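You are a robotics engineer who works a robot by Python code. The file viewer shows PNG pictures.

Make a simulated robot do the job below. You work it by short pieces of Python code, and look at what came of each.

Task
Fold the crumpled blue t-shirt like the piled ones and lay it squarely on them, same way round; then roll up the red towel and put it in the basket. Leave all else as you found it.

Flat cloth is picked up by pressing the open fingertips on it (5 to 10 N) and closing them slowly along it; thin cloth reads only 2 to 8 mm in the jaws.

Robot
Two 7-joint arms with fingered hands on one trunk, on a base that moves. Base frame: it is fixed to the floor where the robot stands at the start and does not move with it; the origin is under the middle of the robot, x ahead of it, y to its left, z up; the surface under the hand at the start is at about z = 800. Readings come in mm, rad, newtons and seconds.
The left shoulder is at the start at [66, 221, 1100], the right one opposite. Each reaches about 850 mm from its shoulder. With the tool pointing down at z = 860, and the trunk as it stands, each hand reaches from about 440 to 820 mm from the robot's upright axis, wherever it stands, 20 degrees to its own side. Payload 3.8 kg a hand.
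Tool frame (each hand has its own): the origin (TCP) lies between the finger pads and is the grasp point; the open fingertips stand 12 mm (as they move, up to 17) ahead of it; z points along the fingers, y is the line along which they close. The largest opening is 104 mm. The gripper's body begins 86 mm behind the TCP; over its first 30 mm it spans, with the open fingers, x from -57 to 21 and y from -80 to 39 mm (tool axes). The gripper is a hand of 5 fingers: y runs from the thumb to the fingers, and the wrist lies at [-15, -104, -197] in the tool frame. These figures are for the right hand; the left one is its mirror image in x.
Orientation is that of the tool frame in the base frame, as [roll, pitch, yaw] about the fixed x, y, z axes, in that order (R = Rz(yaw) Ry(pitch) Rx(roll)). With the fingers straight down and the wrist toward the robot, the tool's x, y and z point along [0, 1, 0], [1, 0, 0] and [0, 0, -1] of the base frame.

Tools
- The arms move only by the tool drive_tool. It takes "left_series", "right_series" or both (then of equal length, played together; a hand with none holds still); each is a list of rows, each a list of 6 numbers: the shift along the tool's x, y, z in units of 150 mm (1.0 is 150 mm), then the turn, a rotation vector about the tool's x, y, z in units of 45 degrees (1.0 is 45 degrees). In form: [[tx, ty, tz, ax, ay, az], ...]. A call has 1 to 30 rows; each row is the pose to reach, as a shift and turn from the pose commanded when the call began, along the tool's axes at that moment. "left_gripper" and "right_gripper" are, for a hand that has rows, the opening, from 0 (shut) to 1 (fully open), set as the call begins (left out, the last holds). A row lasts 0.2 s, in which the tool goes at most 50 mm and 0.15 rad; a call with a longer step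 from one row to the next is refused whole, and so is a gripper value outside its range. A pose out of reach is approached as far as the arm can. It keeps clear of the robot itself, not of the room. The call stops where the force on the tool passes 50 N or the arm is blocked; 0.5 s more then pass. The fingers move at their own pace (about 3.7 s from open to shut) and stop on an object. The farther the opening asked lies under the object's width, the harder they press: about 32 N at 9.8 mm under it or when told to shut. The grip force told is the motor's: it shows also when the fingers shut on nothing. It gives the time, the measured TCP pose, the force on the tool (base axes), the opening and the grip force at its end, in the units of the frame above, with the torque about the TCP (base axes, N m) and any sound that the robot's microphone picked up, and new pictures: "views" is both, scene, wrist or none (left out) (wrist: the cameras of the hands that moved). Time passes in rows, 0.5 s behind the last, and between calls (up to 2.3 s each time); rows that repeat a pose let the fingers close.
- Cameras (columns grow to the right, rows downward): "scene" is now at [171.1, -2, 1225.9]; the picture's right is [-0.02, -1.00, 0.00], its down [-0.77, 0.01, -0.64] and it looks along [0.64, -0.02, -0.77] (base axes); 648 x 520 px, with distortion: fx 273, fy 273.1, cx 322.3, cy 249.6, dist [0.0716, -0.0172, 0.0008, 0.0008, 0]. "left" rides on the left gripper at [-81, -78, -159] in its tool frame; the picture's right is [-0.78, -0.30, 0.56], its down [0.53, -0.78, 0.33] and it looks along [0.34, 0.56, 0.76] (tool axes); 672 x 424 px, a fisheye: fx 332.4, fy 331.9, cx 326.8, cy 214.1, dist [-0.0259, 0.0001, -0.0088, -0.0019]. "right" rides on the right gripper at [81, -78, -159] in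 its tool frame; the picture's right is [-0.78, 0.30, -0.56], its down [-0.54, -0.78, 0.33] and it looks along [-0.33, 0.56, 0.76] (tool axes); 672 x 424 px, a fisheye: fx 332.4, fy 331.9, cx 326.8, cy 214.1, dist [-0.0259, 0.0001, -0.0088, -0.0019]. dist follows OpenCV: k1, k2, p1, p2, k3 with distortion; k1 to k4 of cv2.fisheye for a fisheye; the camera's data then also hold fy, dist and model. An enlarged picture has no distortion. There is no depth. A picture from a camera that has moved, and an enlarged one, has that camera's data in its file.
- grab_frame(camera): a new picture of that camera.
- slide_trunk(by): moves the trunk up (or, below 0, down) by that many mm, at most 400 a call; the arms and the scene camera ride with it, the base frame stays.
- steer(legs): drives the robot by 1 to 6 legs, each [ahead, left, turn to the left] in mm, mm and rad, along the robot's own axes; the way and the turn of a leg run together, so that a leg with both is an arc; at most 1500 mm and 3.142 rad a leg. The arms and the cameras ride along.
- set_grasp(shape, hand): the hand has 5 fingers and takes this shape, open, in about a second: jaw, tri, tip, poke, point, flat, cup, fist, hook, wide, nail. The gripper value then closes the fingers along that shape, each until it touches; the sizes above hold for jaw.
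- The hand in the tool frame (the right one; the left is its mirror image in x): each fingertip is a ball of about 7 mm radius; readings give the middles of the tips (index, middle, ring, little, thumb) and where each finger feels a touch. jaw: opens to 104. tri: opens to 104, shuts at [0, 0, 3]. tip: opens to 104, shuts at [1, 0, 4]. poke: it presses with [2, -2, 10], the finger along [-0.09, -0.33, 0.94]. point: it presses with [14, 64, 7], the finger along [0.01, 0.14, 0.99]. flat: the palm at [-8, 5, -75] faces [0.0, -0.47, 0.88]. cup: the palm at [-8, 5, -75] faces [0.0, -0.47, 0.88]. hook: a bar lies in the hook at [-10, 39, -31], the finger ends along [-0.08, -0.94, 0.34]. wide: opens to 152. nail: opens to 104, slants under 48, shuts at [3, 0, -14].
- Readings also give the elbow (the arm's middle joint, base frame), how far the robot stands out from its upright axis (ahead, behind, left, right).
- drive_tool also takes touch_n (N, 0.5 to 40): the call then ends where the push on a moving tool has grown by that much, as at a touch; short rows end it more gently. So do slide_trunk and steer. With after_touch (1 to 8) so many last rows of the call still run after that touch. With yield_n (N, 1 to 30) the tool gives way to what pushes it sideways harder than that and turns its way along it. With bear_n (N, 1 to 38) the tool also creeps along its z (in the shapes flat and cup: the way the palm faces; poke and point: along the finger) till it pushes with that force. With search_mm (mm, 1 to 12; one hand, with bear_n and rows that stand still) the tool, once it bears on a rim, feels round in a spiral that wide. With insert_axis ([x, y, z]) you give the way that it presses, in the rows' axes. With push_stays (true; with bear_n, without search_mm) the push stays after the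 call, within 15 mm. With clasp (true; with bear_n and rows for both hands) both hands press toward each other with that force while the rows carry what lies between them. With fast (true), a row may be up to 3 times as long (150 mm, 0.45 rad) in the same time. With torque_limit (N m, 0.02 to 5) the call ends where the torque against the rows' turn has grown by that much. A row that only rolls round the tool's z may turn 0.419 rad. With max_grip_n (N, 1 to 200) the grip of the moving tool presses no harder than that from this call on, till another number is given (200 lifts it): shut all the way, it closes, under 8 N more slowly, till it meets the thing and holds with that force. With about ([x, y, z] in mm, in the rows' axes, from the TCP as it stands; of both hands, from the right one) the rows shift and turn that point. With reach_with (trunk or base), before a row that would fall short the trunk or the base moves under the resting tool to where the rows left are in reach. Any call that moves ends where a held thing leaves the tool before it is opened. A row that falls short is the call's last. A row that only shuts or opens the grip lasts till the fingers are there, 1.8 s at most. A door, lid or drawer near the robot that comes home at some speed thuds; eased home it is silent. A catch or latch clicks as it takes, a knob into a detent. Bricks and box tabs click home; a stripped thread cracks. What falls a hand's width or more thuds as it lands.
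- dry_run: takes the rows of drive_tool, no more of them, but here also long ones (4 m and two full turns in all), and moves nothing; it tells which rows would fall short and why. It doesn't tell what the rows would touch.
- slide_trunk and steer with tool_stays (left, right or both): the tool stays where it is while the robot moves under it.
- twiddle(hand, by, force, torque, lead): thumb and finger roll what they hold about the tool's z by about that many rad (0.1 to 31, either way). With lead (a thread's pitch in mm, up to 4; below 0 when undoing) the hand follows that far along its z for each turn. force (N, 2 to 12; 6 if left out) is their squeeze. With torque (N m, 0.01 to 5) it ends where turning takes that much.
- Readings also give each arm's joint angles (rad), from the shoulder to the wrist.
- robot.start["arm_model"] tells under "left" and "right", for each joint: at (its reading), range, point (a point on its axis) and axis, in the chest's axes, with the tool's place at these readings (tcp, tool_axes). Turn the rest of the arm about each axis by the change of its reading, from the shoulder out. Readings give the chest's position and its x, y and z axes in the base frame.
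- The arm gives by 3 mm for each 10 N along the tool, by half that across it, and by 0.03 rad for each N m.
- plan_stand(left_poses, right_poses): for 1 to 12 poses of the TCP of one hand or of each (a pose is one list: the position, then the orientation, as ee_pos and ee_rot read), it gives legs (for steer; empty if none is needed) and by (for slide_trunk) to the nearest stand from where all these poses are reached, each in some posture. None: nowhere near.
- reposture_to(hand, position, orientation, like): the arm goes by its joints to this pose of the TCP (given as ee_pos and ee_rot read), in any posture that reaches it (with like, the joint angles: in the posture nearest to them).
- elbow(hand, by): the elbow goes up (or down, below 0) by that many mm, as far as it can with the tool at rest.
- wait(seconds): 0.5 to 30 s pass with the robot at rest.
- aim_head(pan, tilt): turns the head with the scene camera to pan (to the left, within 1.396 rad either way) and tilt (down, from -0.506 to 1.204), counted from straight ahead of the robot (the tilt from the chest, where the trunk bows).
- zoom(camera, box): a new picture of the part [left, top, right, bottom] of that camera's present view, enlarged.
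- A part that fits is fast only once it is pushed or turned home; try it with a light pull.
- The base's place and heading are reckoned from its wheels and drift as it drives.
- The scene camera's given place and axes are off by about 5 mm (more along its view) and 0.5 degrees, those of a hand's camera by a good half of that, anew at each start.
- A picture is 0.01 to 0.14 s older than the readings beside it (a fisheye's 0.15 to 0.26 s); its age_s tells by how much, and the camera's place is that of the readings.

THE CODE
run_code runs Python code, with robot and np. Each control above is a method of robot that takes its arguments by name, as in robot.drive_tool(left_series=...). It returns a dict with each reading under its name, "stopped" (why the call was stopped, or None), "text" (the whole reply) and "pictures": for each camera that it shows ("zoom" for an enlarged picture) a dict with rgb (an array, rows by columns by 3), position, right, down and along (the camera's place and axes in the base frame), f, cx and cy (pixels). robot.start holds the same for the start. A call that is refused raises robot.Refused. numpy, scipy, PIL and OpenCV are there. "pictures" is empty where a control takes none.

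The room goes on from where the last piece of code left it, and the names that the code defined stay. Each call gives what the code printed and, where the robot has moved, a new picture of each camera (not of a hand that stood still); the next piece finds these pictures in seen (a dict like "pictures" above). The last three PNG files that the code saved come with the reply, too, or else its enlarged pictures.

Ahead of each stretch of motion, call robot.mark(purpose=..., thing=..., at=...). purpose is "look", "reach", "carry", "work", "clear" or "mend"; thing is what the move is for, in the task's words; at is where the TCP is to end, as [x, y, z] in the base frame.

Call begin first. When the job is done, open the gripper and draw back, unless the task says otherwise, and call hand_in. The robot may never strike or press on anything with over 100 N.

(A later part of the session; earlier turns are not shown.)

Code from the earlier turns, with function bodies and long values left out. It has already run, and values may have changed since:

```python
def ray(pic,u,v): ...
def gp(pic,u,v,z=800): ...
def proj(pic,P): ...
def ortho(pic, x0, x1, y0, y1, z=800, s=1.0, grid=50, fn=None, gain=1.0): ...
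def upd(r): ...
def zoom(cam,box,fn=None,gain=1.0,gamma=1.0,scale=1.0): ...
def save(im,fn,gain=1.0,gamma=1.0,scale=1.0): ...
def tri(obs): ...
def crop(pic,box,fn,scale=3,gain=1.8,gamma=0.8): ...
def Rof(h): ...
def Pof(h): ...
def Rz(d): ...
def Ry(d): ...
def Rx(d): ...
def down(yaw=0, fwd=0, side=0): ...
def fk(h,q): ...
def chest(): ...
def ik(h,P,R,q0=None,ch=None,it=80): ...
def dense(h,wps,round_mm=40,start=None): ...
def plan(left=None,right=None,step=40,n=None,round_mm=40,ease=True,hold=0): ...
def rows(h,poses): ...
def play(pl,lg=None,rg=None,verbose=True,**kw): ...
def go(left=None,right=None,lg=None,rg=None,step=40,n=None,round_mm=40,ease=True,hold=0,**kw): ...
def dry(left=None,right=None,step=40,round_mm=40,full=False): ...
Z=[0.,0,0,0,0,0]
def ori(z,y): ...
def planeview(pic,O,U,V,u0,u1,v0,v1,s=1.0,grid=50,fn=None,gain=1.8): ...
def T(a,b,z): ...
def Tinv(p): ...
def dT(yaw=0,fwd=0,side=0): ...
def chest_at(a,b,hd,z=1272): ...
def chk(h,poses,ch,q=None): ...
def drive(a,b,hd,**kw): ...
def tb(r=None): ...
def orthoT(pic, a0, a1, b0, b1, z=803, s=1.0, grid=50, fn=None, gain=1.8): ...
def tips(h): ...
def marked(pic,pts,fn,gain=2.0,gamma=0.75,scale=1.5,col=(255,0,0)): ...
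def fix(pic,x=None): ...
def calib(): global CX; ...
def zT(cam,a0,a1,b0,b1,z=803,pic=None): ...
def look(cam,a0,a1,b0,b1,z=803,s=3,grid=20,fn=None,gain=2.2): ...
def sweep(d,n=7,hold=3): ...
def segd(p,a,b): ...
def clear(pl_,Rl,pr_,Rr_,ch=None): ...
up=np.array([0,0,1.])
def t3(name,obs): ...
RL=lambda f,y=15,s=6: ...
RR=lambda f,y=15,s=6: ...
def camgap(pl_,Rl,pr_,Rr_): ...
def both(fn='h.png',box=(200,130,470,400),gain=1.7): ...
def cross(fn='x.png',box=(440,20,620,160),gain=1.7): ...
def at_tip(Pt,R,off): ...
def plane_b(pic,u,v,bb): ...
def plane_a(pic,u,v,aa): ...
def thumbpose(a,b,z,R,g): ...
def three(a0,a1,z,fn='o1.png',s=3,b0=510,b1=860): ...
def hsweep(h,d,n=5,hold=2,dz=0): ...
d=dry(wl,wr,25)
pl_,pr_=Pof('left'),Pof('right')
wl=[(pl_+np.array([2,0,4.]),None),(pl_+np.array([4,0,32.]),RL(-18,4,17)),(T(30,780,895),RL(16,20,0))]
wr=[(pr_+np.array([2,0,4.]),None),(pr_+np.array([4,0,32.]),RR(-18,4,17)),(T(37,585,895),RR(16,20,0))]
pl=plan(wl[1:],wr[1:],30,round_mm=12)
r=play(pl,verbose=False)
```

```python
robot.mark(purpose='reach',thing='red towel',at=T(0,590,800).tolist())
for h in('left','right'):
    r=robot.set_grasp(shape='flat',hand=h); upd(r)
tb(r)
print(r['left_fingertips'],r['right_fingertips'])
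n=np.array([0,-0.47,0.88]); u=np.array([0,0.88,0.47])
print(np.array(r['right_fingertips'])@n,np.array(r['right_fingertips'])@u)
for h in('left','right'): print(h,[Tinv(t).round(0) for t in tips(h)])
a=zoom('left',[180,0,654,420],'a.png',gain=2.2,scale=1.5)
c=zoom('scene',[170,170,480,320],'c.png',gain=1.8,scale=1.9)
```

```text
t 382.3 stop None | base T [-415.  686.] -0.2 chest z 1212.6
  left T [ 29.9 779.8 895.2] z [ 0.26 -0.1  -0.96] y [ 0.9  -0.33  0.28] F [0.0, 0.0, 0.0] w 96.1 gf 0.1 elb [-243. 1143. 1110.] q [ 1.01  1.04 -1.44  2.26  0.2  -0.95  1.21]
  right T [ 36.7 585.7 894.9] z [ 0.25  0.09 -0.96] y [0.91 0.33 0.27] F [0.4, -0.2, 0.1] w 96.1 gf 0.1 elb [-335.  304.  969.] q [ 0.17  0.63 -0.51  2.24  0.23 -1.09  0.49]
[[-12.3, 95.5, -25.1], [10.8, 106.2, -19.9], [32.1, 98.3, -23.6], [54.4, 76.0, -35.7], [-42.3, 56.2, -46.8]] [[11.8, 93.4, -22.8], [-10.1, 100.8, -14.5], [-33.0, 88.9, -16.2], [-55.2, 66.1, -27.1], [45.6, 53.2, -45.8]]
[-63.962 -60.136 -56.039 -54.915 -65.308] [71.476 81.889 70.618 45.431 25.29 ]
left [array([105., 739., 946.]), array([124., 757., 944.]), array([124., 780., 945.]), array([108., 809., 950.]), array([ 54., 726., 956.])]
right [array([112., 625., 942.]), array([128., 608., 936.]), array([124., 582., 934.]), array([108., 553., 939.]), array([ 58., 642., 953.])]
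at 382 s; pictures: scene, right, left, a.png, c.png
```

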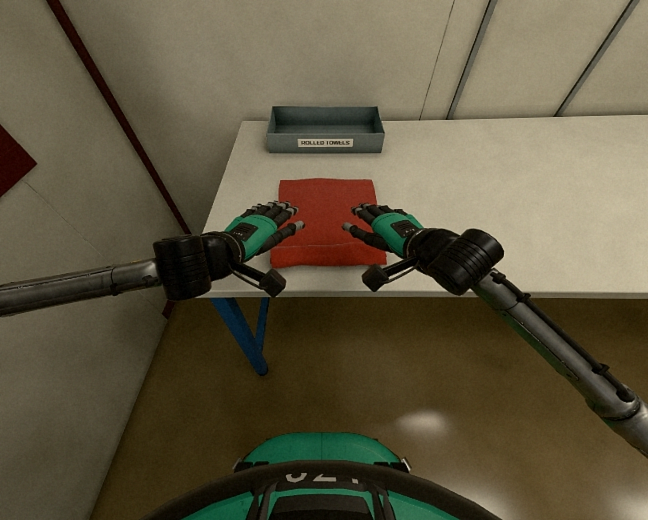

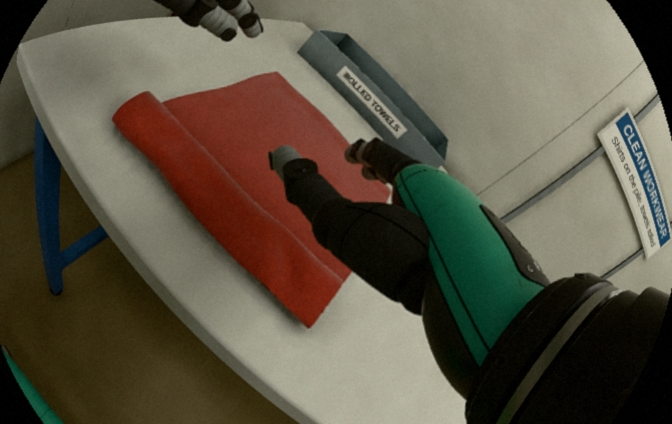

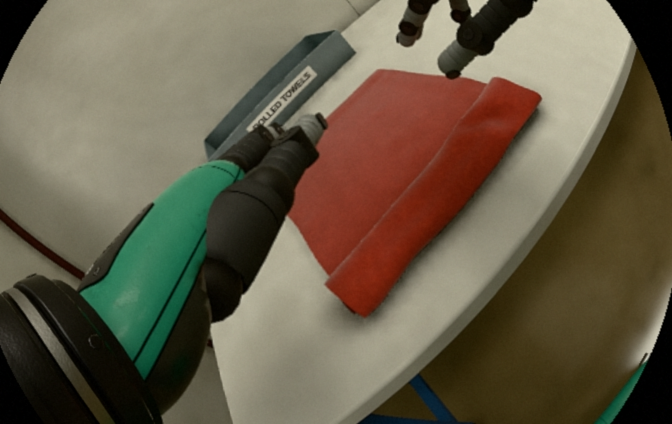

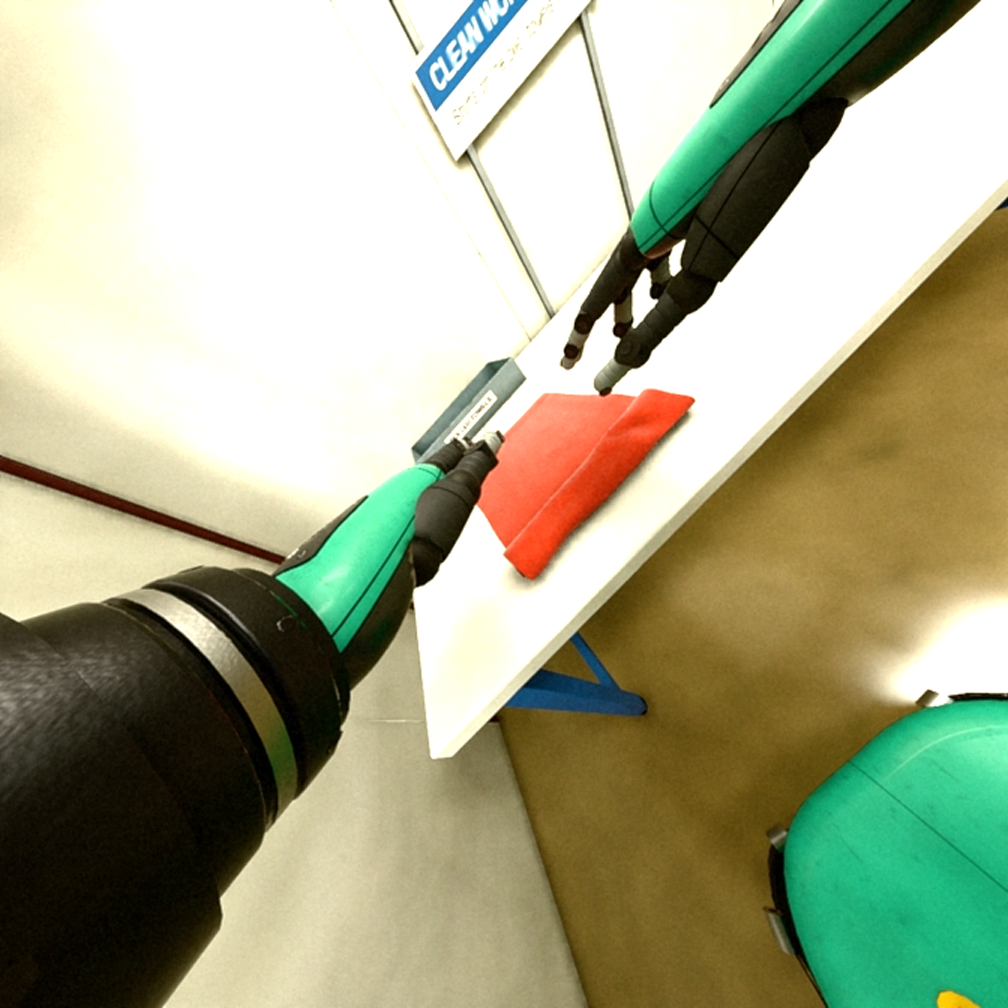

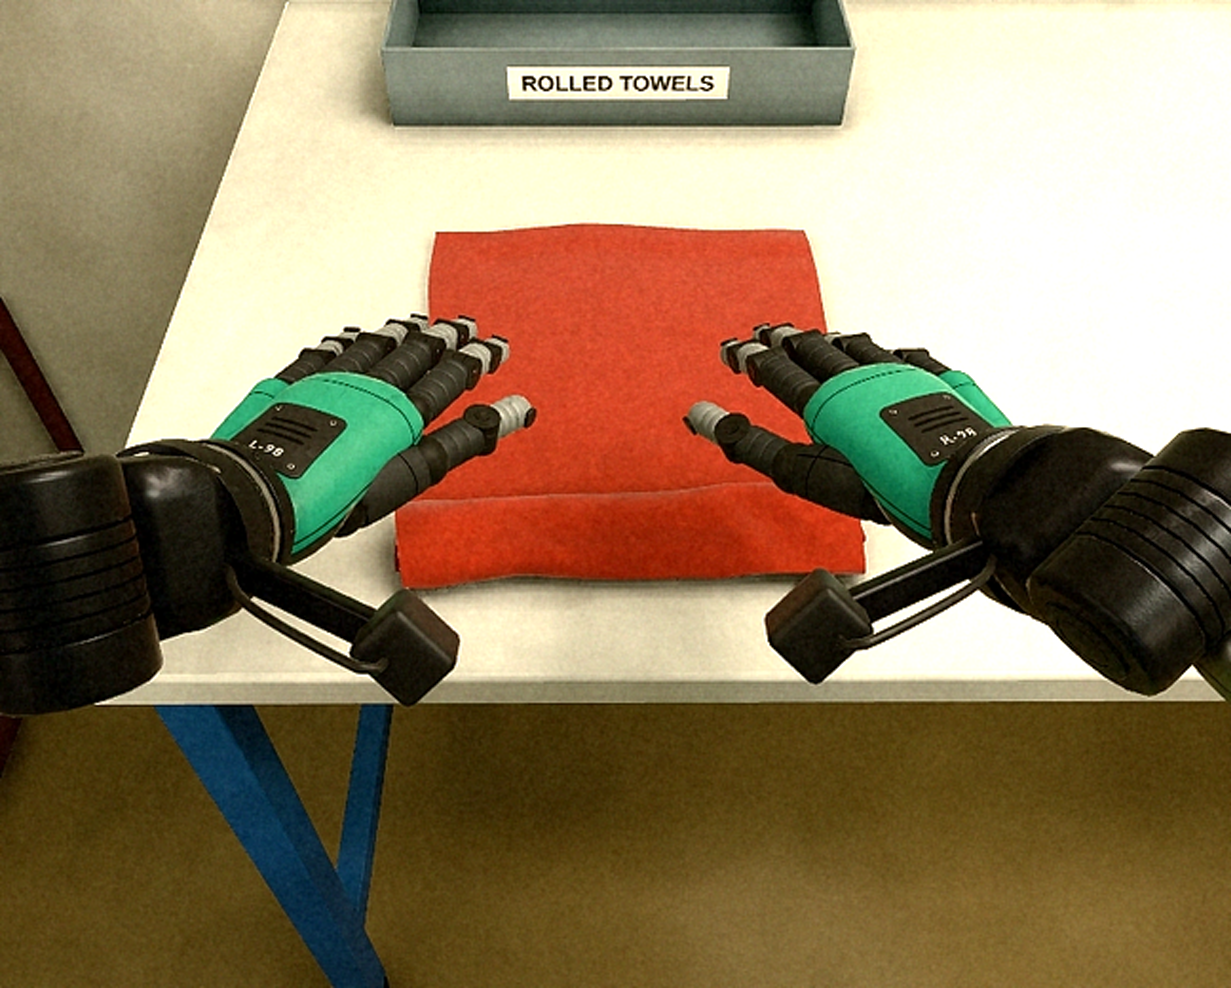

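```python
FY=17
def flatpose(h,a,b,zpad,f=27,y=FY):
    # (a,b): the middle fingertip; zpad: height of the pads' underside
    R=(RL if h=='left' else RR)(f,y,0); s=1 if h=='left' else -1
    return (at_tip(T(a,b,zpad+7),R,[s*10.8,106.2,-19.9]),R)
L=lambda a,z,**k: flatpose('left',a-9,673+70,z,**k)
Rr_=lambda a,z,**k: flatpose('right',a+3,675-70,z,**k)
print(camgap(*L(110,819),*Rr_(110,819)))
chk('left',[L(110,819),L(290,822),L(380,825)],chest()); chk('right',[Rr_(110,819),Rr_(290,822),Rr_(380,825)],chest())
wl=[L(110,850),L(110,820)]; wr=[Rr_(110,850),Rr_(110,820)]
d=dry(wl,wr,25)
if 'every row is in reach' in d['text']:
    r=go(left=wl,right=wr,step=20,round_mm=10,verbose=False); tb(r)
for h in('left','right'): print(h,[Tinv(t).round(0) for t in tips(h)])
both('h.png',(230,20,560,280),gain=2.0)
c=zoom('scene',[210,190,440,320],'c.png',gain=1.8,scale=1.9)
```

```text
96.07150450000346
  l [ 16. 758. 760.] [ 0.64  0.83 -1.5   1.93 -0.61 -0.87  1.67] err 0 0.0 elb [-268. 1103. 1025.] wr [-154.  825.  888.]
  l [196. 758. 763.] [ 0.9   0.54 -1.44  1.33 -0.35 -0.51  1.57] err 0 0.0 elb [-188. 1033. 1032.] wr [ 26. 825. 891.]
  l [286. 758. 766.] [ 1.03  0.27 -1.43  0.77 -0.3  -0.23  1.56] err 0 0.0 elb [-147.  955. 1045.] wr [116. 825. 894.]
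  r [ 28. 590. 760.] [-0.15  0.44 -0.49  1.92 -0.32 -0.47  0.67] err 0 0.0 elb [-418.  351.  941.] wr [-142.  523.  888.]
  r [208. 590. 763.] [ 0.48  0.35 -0.68  1.29  0.   -0.37  0.57] err 0 0.0 elb [-252.  382.  961.] wr [ 38. 523. 891.]
  r [298. 590. 766.] [ 0.87  0.19 -0.9   0.69  0.28 -0.15  0.5 ] err 0 0.0 elb [-163.  431. 1019.] wr [128. 523. 894.]
dry 8 rows: every row is in reach
left fingertips at the last pose, as now bent (base frame): [[326.0, 329.0, 827.0], [342.0, 348.0, 826.0], [338.0, 371.0, 827.0], [320.0, 399.0, 828.0], [274.0, 310.0, 828.0]]
right fingertips at the last pose, as now bent (base frame): [[343.0, 228.0, 823.0], [360.0, 211.0, 820.0], [357.0, 186.0, 816.0], [341.0, 156.0, 815.0], [287.0, 243.0, 826.0]]
t 384.6 stop None | base T [-415.  686.] -0.2 chest z 1213.3
  left T [ 15.9 758.2 760.8] z [ 0.43 -0.13 -0.89] y [ 0.85 -0.26  0.45] F [-0.3, 0.0, 0.2] w 96.1 gf 0.0 elb [-267. 1103. 1028.] q [ 0.65  0.83 -1.51  1.93 -0.61 -0.87  1.68]
  right T [ 28.8 590.4 761.4] z [ 0.44  0.14 -0.89] y [0.85 0.26 0.46] F [0.2, -0.1, 0.1] w 0.0 gf 0.0 elb [-418.  350.  942.] q [-0.15  0.45 -0.49  1.91 -0.32 -0.45  0.67]
left [array([ 83., 725., 827.]), array([101., 744., 827.]), array([ 99., 767., 826.]), array([ 79., 797., 828.]), array([ 32., 711., 829.])]
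right [array([ 95., 624., 827.]), array([114., 606., 827.]), array([111., 581., 828.]), array([ 94., 553., 829.]), array([ 43., 638., 829.])]
at 385 s; pictures: scene, right, left, h.png, c.png
```

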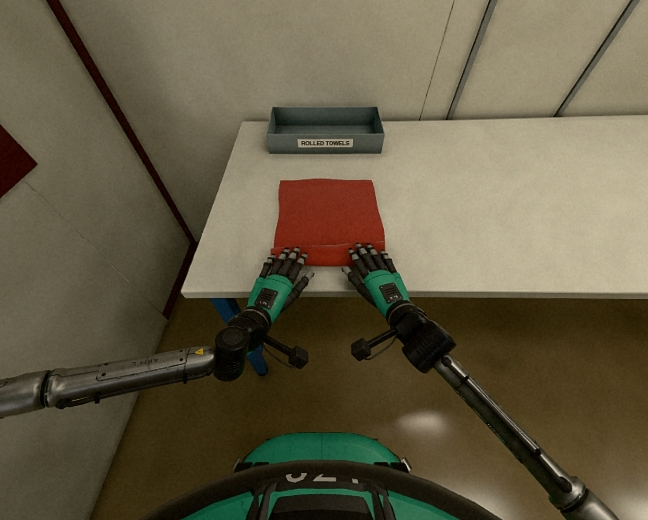

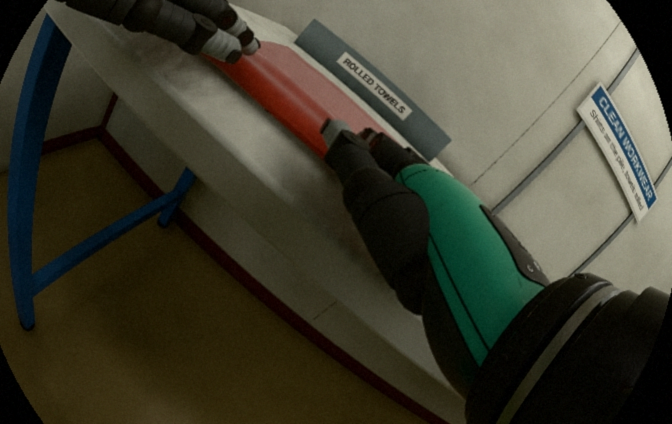

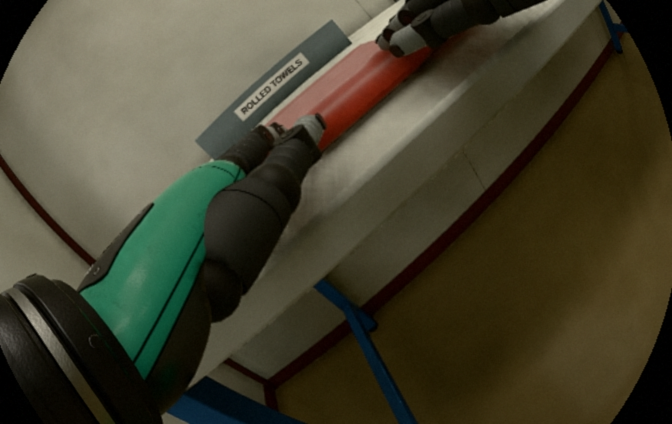

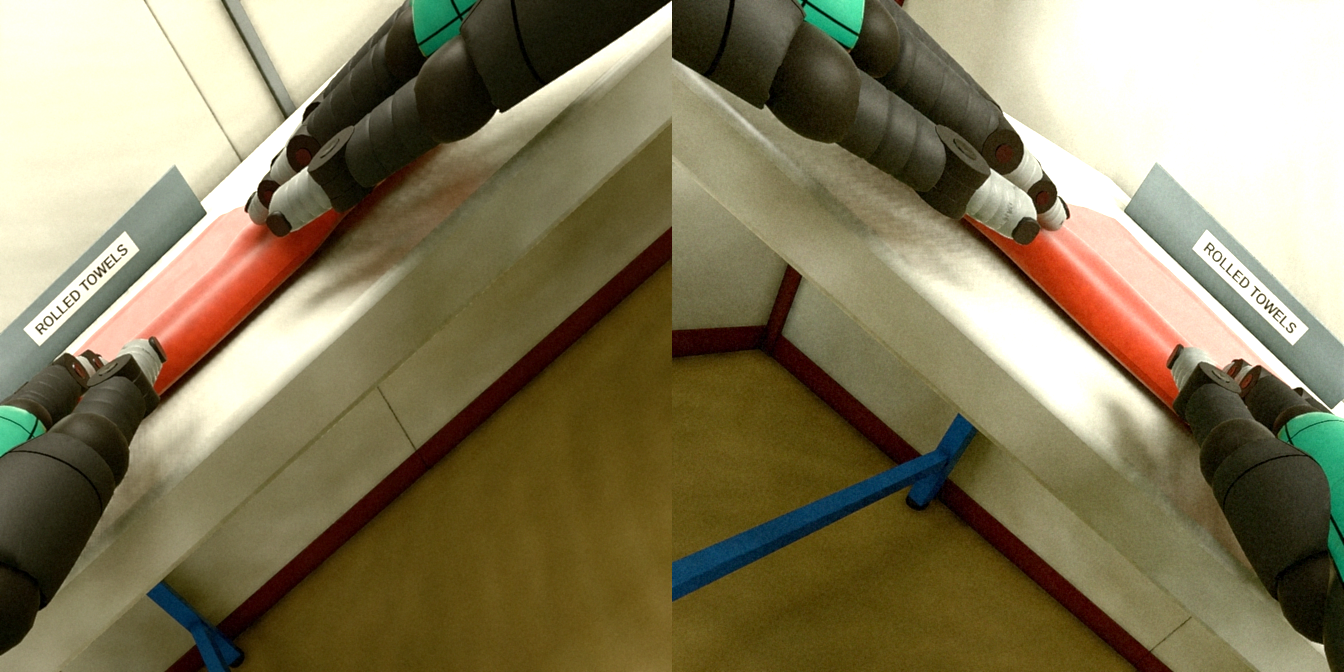

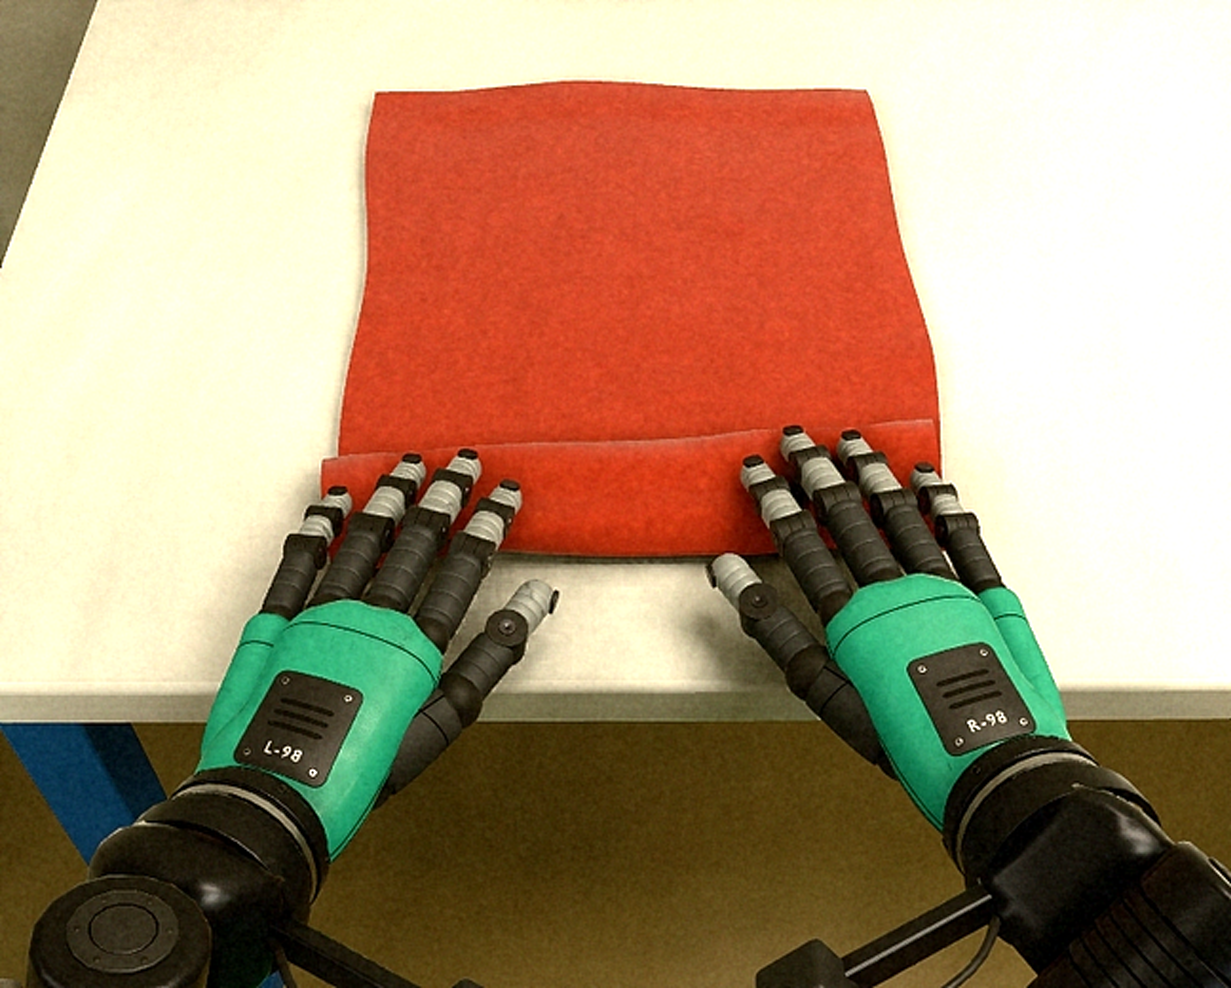

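```python
robot.mark(purpose='work',thing='red towel',at=L(190,818)[0].tolist())
r=go(left=[L(116,817),L(190,818)],right=[Rr_(116,817),Rr_(190,818)],step=9,round_mm=3,verbose=False); tb(r)
both('h.png',(230,20,500,240),gain=2.0)
c=zoom('scene',[210,160,440,300],'c.png',gain=1.8,scale=1.9)
p,o=look('scene',40,460,510,860,z=810,s=2.4,grid=20,gain=1.6,fn='o1.png')
```

```text
t 387.3 stop None | base T [-415.  686.] -0.2 chest z 1212.8
  left T [ 96.1 757.7 759.3] z [ 0.43 -0.13 -0.89] y [ 0.85 -0.26  0.45] F [-0.2, -0.1, 0.2] w 96.1 gf 0.0 elb [-232. 1078. 1027.] q [ 0.76  0.72 -1.47  1.7  -0.48 -0.72  1.64]
  right T [107.7 590.8 758.7] z [ 0.43  0.13 -0.89] y [0.85 0.26 0.45] F [0.1, -0.2, -0.3] w 0.0 gf 0.1 elb [-345.  361.  938.] q [ 0.13  0.41 -0.56  1.68 -0.17 -0.46  0.62]
at 387 s; pictures: scene, right, left, h.png, c.png, o1.png
```

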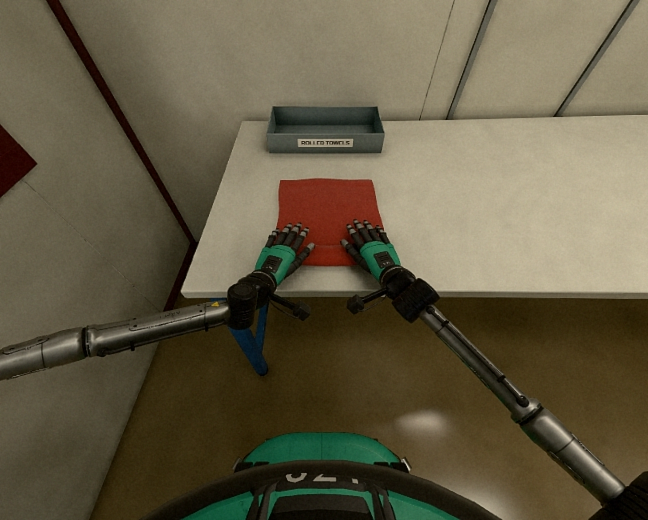

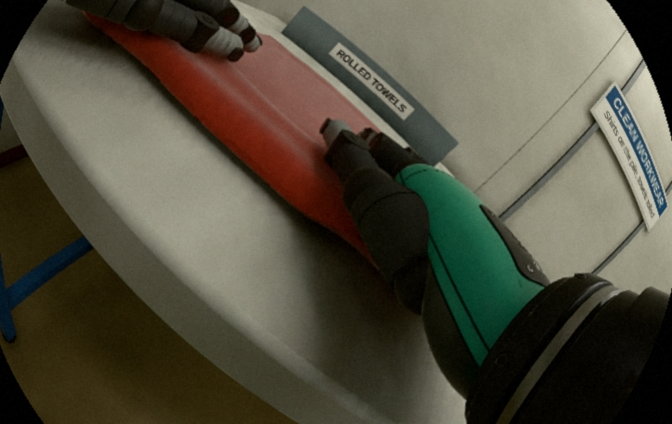

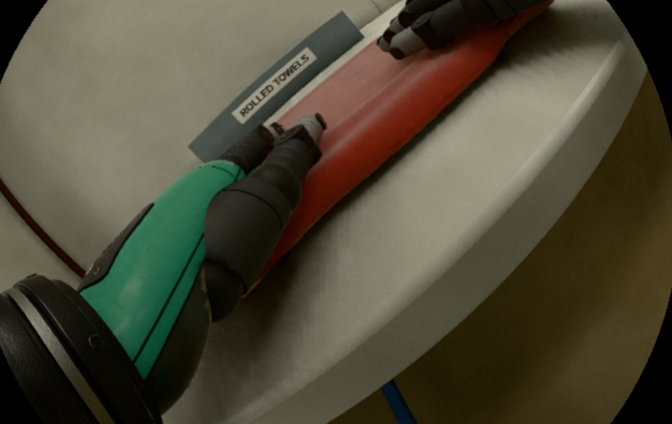

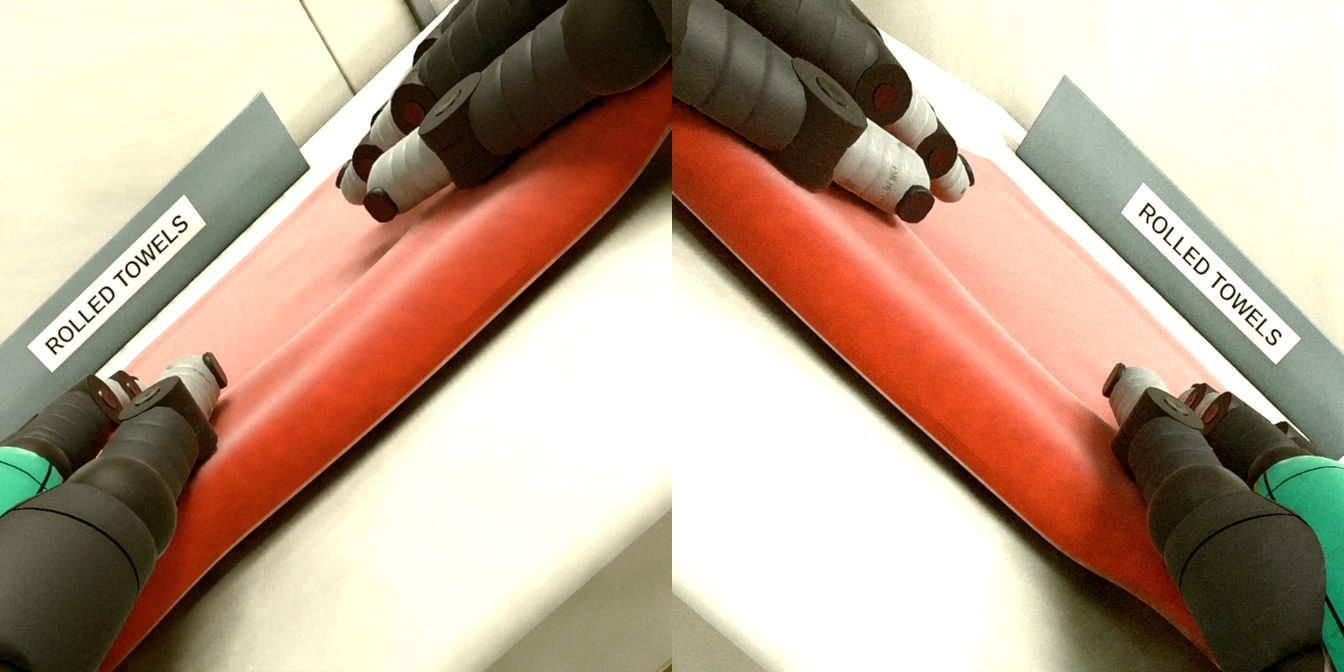

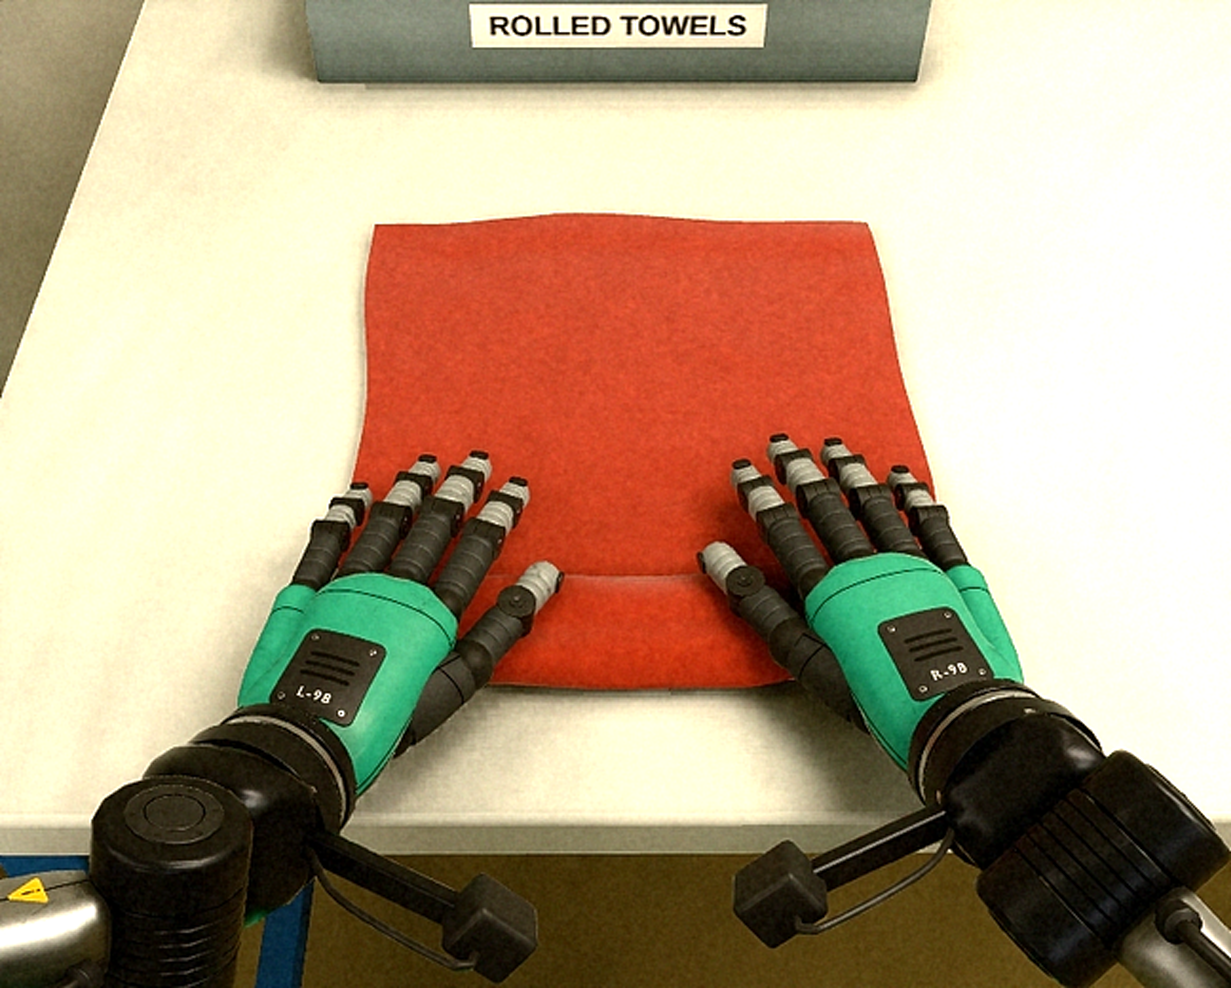

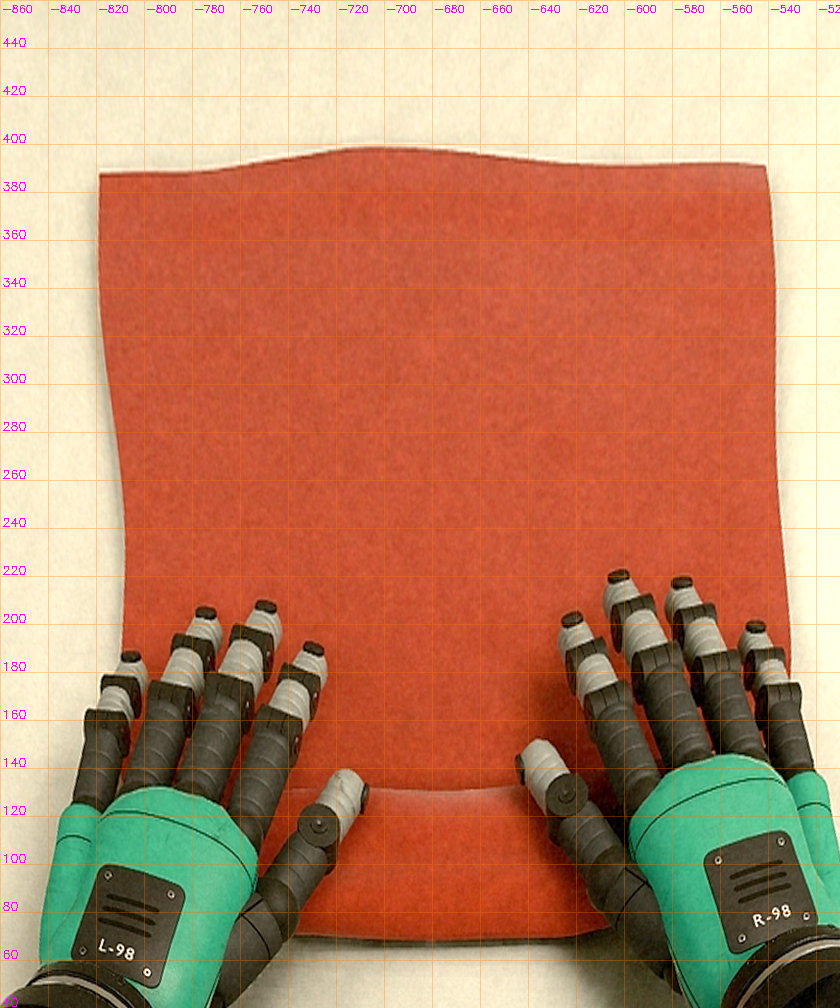

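```python
robot.mark(purpose='mend',thing='red towel',at=T(78,608,870).tolist())
Rl,Rr=RL(12,8,15),RR(12,8,15)
pl_,pr_=Pof('left'),Pof('right')
wl=[(pl_+up*30,None),(T(66,750,868),Rl)]; wr=[(pr_+up*30,None),(T(80,604,868),Rr)]
pl=plan(wl,wr,30,round_mm=15)
print([round(camgap(a[0],a[1],b[0],b[1])) for a,b in zip(pl['left'],pl['right'])])
r=play(pl,verbose=False)
for h in('left','right'):
    r=robot.set_grasp(shape='tri',hand=h); upd(r)
tb(r)
three(20,180,812)
c=zoom('scene',[250,200,400,300],'c.png',gain=1.8,scale=1.9)
```

```text
[95, 94, 95, 96, 98, 101, 103, 105]
t 391.5 stop None | base T [-415.  686.] -0.2 chest z 1214.0
  left T [ 66.3 750.  867.4] z [ 0.17 -0.28 -0.94] y [ 0.97 -0.14  0.21] F [0.2, 0.0, -0.4] w 101.5 gf 0.0 elb [-218. 1118. 1095.] q [ 1.03  0.9  -1.46  2.04  0.27 -0.84  1.44]
  right T [ 80.5 603.5 868. ] z [ 0.17  0.28 -0.94] y [0.97 0.13 0.21] F [-0.1, -0.1, -0.2] w 97.3 gf 0.0 elb [-310.  327.  963.] q [ 0.27  0.54 -0.53  2.01  0.32 -1.    0.66]
at 392 s; pictures: scene, right, left, o1.png, c.png
```

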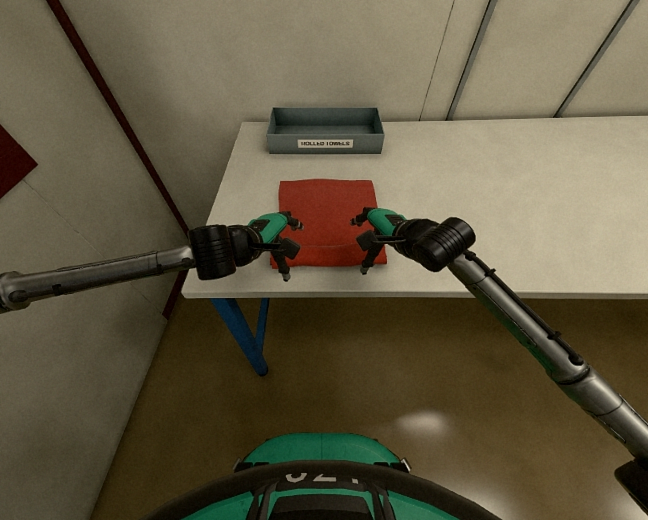

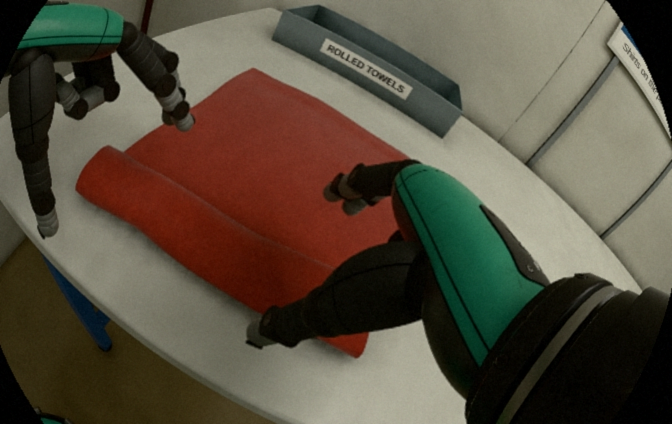

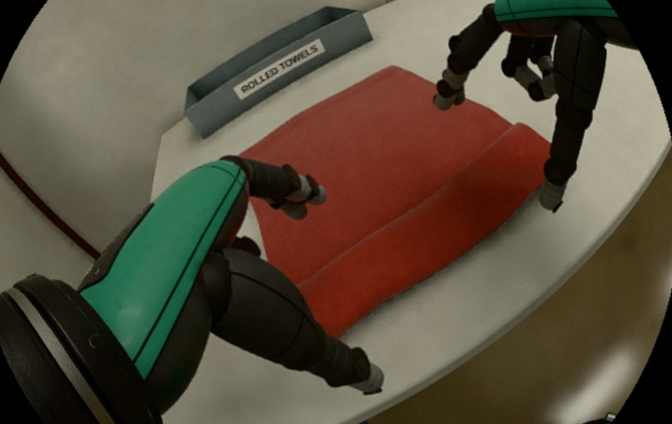

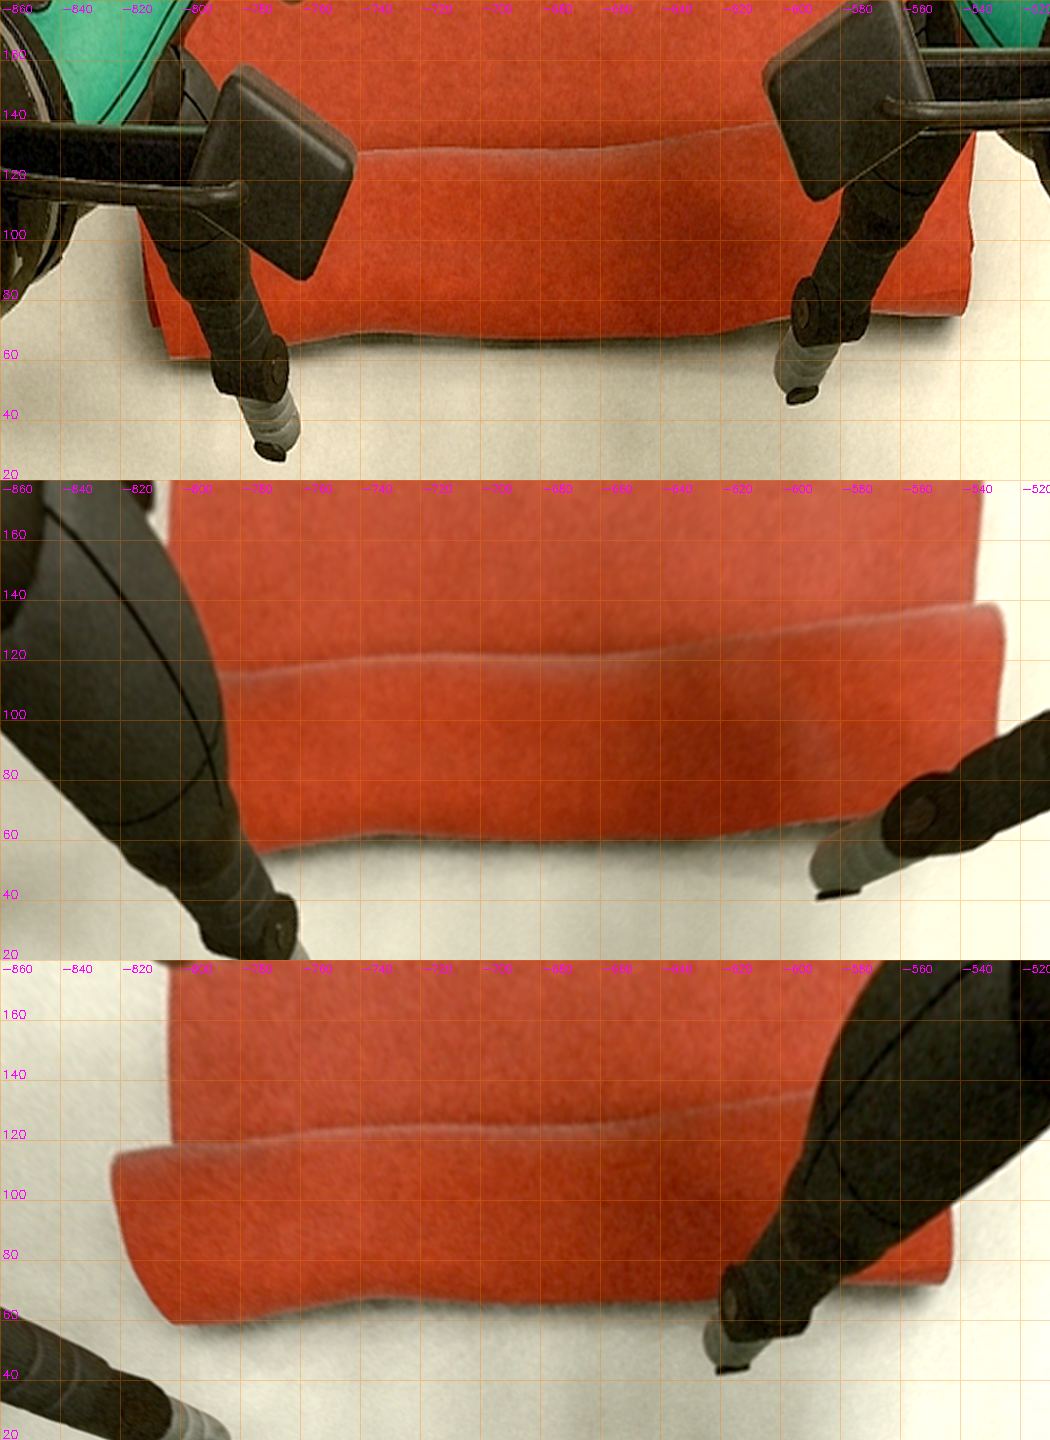

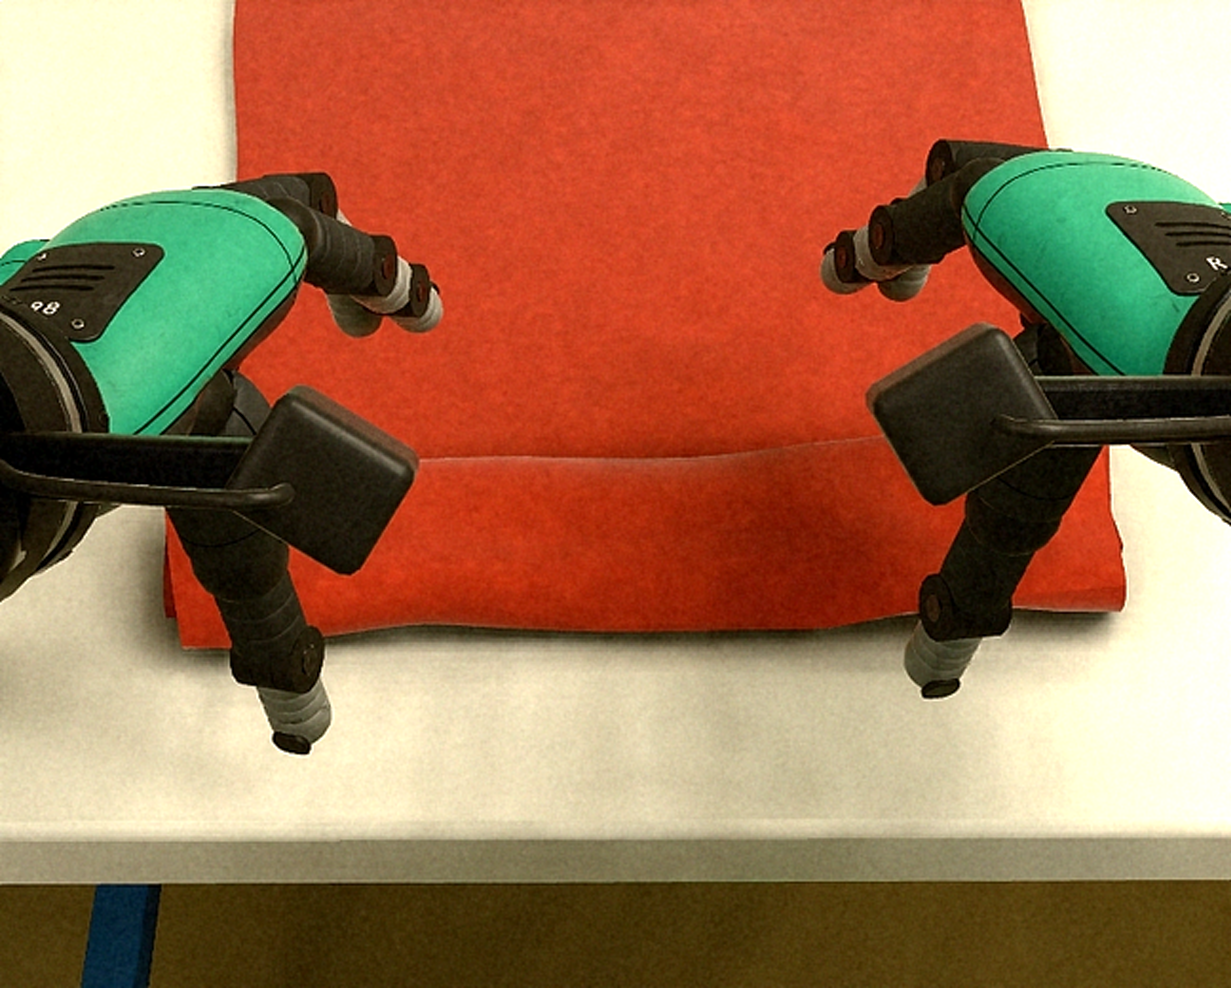

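```python
BL,BR=748,606
def grab(aL,aR,bite=34,f=12,zt=819,sw=12,n_close=6):
    # aL,aR: the back of the roll at each hand
    D=bite+10; g=(D-16)/104+0.02
    Rl,Rr=RL(f,8,15),RR(f,8,15)
    cL,cR=aL-10+D/2+0.5,aR-10+D/2+0.5
    robot.mark(purpose='reach',thing='red towel',at=T(cR,BR,zt).tolist())
    return Rl,Rr,cL,cR,g
Rl,Rr,cL,cR,g=grab(60,71)
print(cL,cR,g)
r=go(left=[(T(cL,BL,845),Rl),(T(cL,BL,821),Rl)],right=[(T(cR,BR,845),Rr),(T(cR,BR,821),Rr)],lg=g,rg=g,n=13,round_mm=5,ease=False,verbose=False) if False else None
# the fingers need about 2.6 s to come in from fully open: hold back the last 25 mm until they are nearly there
pl=plan([(T(cL,BL,846),Rl)],[(T(cR,BR,846),Rr)],n=10,ease=False)
for h,c_,b_,R_ in(('left',cL,BL,Rl),('right',cR,BR,Rr)): pl[h]+=[(T(c_,b_,z),R_) for z in(838,830,824,821)]
r=play(pl,lg=g,rg=g,verbose=False); tb(r)
r=robot.drive_tool(left_series=[Z]*4,right_series=[Z]*4,bear_n=3); upd(r); tb(r)
for h in('left','right'): print(h,[Tinv(t).round(1) for t in tips(h)[[0,1,4]]])
both('h0.png',(230,170,450,390))
r=robot.drive_tool(left_series=hsweep('left',12,6,2),right_series=hsweep('right',12,6,2),left_gripper=0,right_gripper=0,bear_n=3); upd(r); tb(r)
print(r['left_fingertips'],r['right_fingertips'])
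both('h.png',(230,170,450,390))
cross(box=(430,60,640,270))
```

```text
72.5 83.5 0.28923076923076924
t 394.8 stop None | base T [-415.  686.] -0.2 chest z 1214.0
  left T [ 72.3 747.7 821.6] z [ 0.16 -0.28 -0.95] y [ 0.97 -0.14  0.2 ] F [-0.1, 0.2, 0.1] w 30.8 gf 0.1 elb [-218. 1105. 1074.] q [ 0.95  0.84 -1.46  1.92  0.18 -0.77  1.47]
  right T [ 83.1 606.1 820.8] z [ 0.16  0.29 -0.94] y [0.97 0.13 0.21] F [-0.1, 0.1, 0.1] w 31.2 gf 0.0 elb [-318.  336.  956.] q [ 0.24  0.51 -0.56  1.89  0.28 -0.87  0.64]
t 395.9 stop None | base T [-415.  686.] -0.2 chest z 1214.1
  left T [ 72.3 746.8 817.3] z [ 0.16 -0.28 -0.95] y [ 0.97 -0.14  0.2 ] F [0.2, 0.0, 1.5] w 30.8 gf 0.1 elb [-218. 1104. 1071.] q [ 0.94  0.83 -1.46  1.9   0.17 -0.76  1.47]
  right T [ 83.4 607.  818. ] z [ 0.16  0.29 -0.94] y [0.97 0.13 0.21] F [-0.3, -0.6, 1.8] w 30.4 gf 0.1 elb [-318.  337.  955.] q [ 0.23  0.5  -0.56  1.88  0.27 -0.86  0.64]
left [array([ 92.4, 733.8, 820. ]), array([ 96.5, 751.3, 815.3]), array([ 51.1, 748.7, 809.2])]
right [array([104. , 620.2, 820.9]), array([107.6, 602.8, 816.2]), array([ 62.4, 605.1, 811. ])]
t 398.0 stop None | base T [-415.  686.] -0.2 chest z 1214.1
  left T [ 84.7 743.9 820.1] z [ 0.16 -0.29 -0.94] y [ 0.97 -0.14  0.21] F [0.4, -1.3, 4.8] w 0.0 gf 32.5 elb [-212. 1098. 1072.] q [ 0.96  0.81 -1.46  1.87  0.2  -0.75  1.45]
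  right T [ 95.  609.  820.5] z [ 0.16  0.29 -0.94] y [0.97 0.13 0.21] F [-0.6, 0.1, 2.9] w 0.0 gf 31.6 elb [-308.  341.  955.] q [ 0.27  0.49 -0.57  1.85  0.29 -0.86  0.63]
[[-9.0, 0.8, 3.7], [9.4, 5.3, 3.6], [24.9, -7.6, -59.0], [35.6, -7.9, -65.9], [-0.8, -10.5, 4.1]] [[9.3, 2.1, 4.0], [-9.5, 5.6, 3.8], [-24.6, -6.8, -61.1], [-36.1, -8.1, -66.7], [0.3, -9.2, 4.0]]
at 398 s; pictures: scene, right, left, h0.png, h.png, x.png
```

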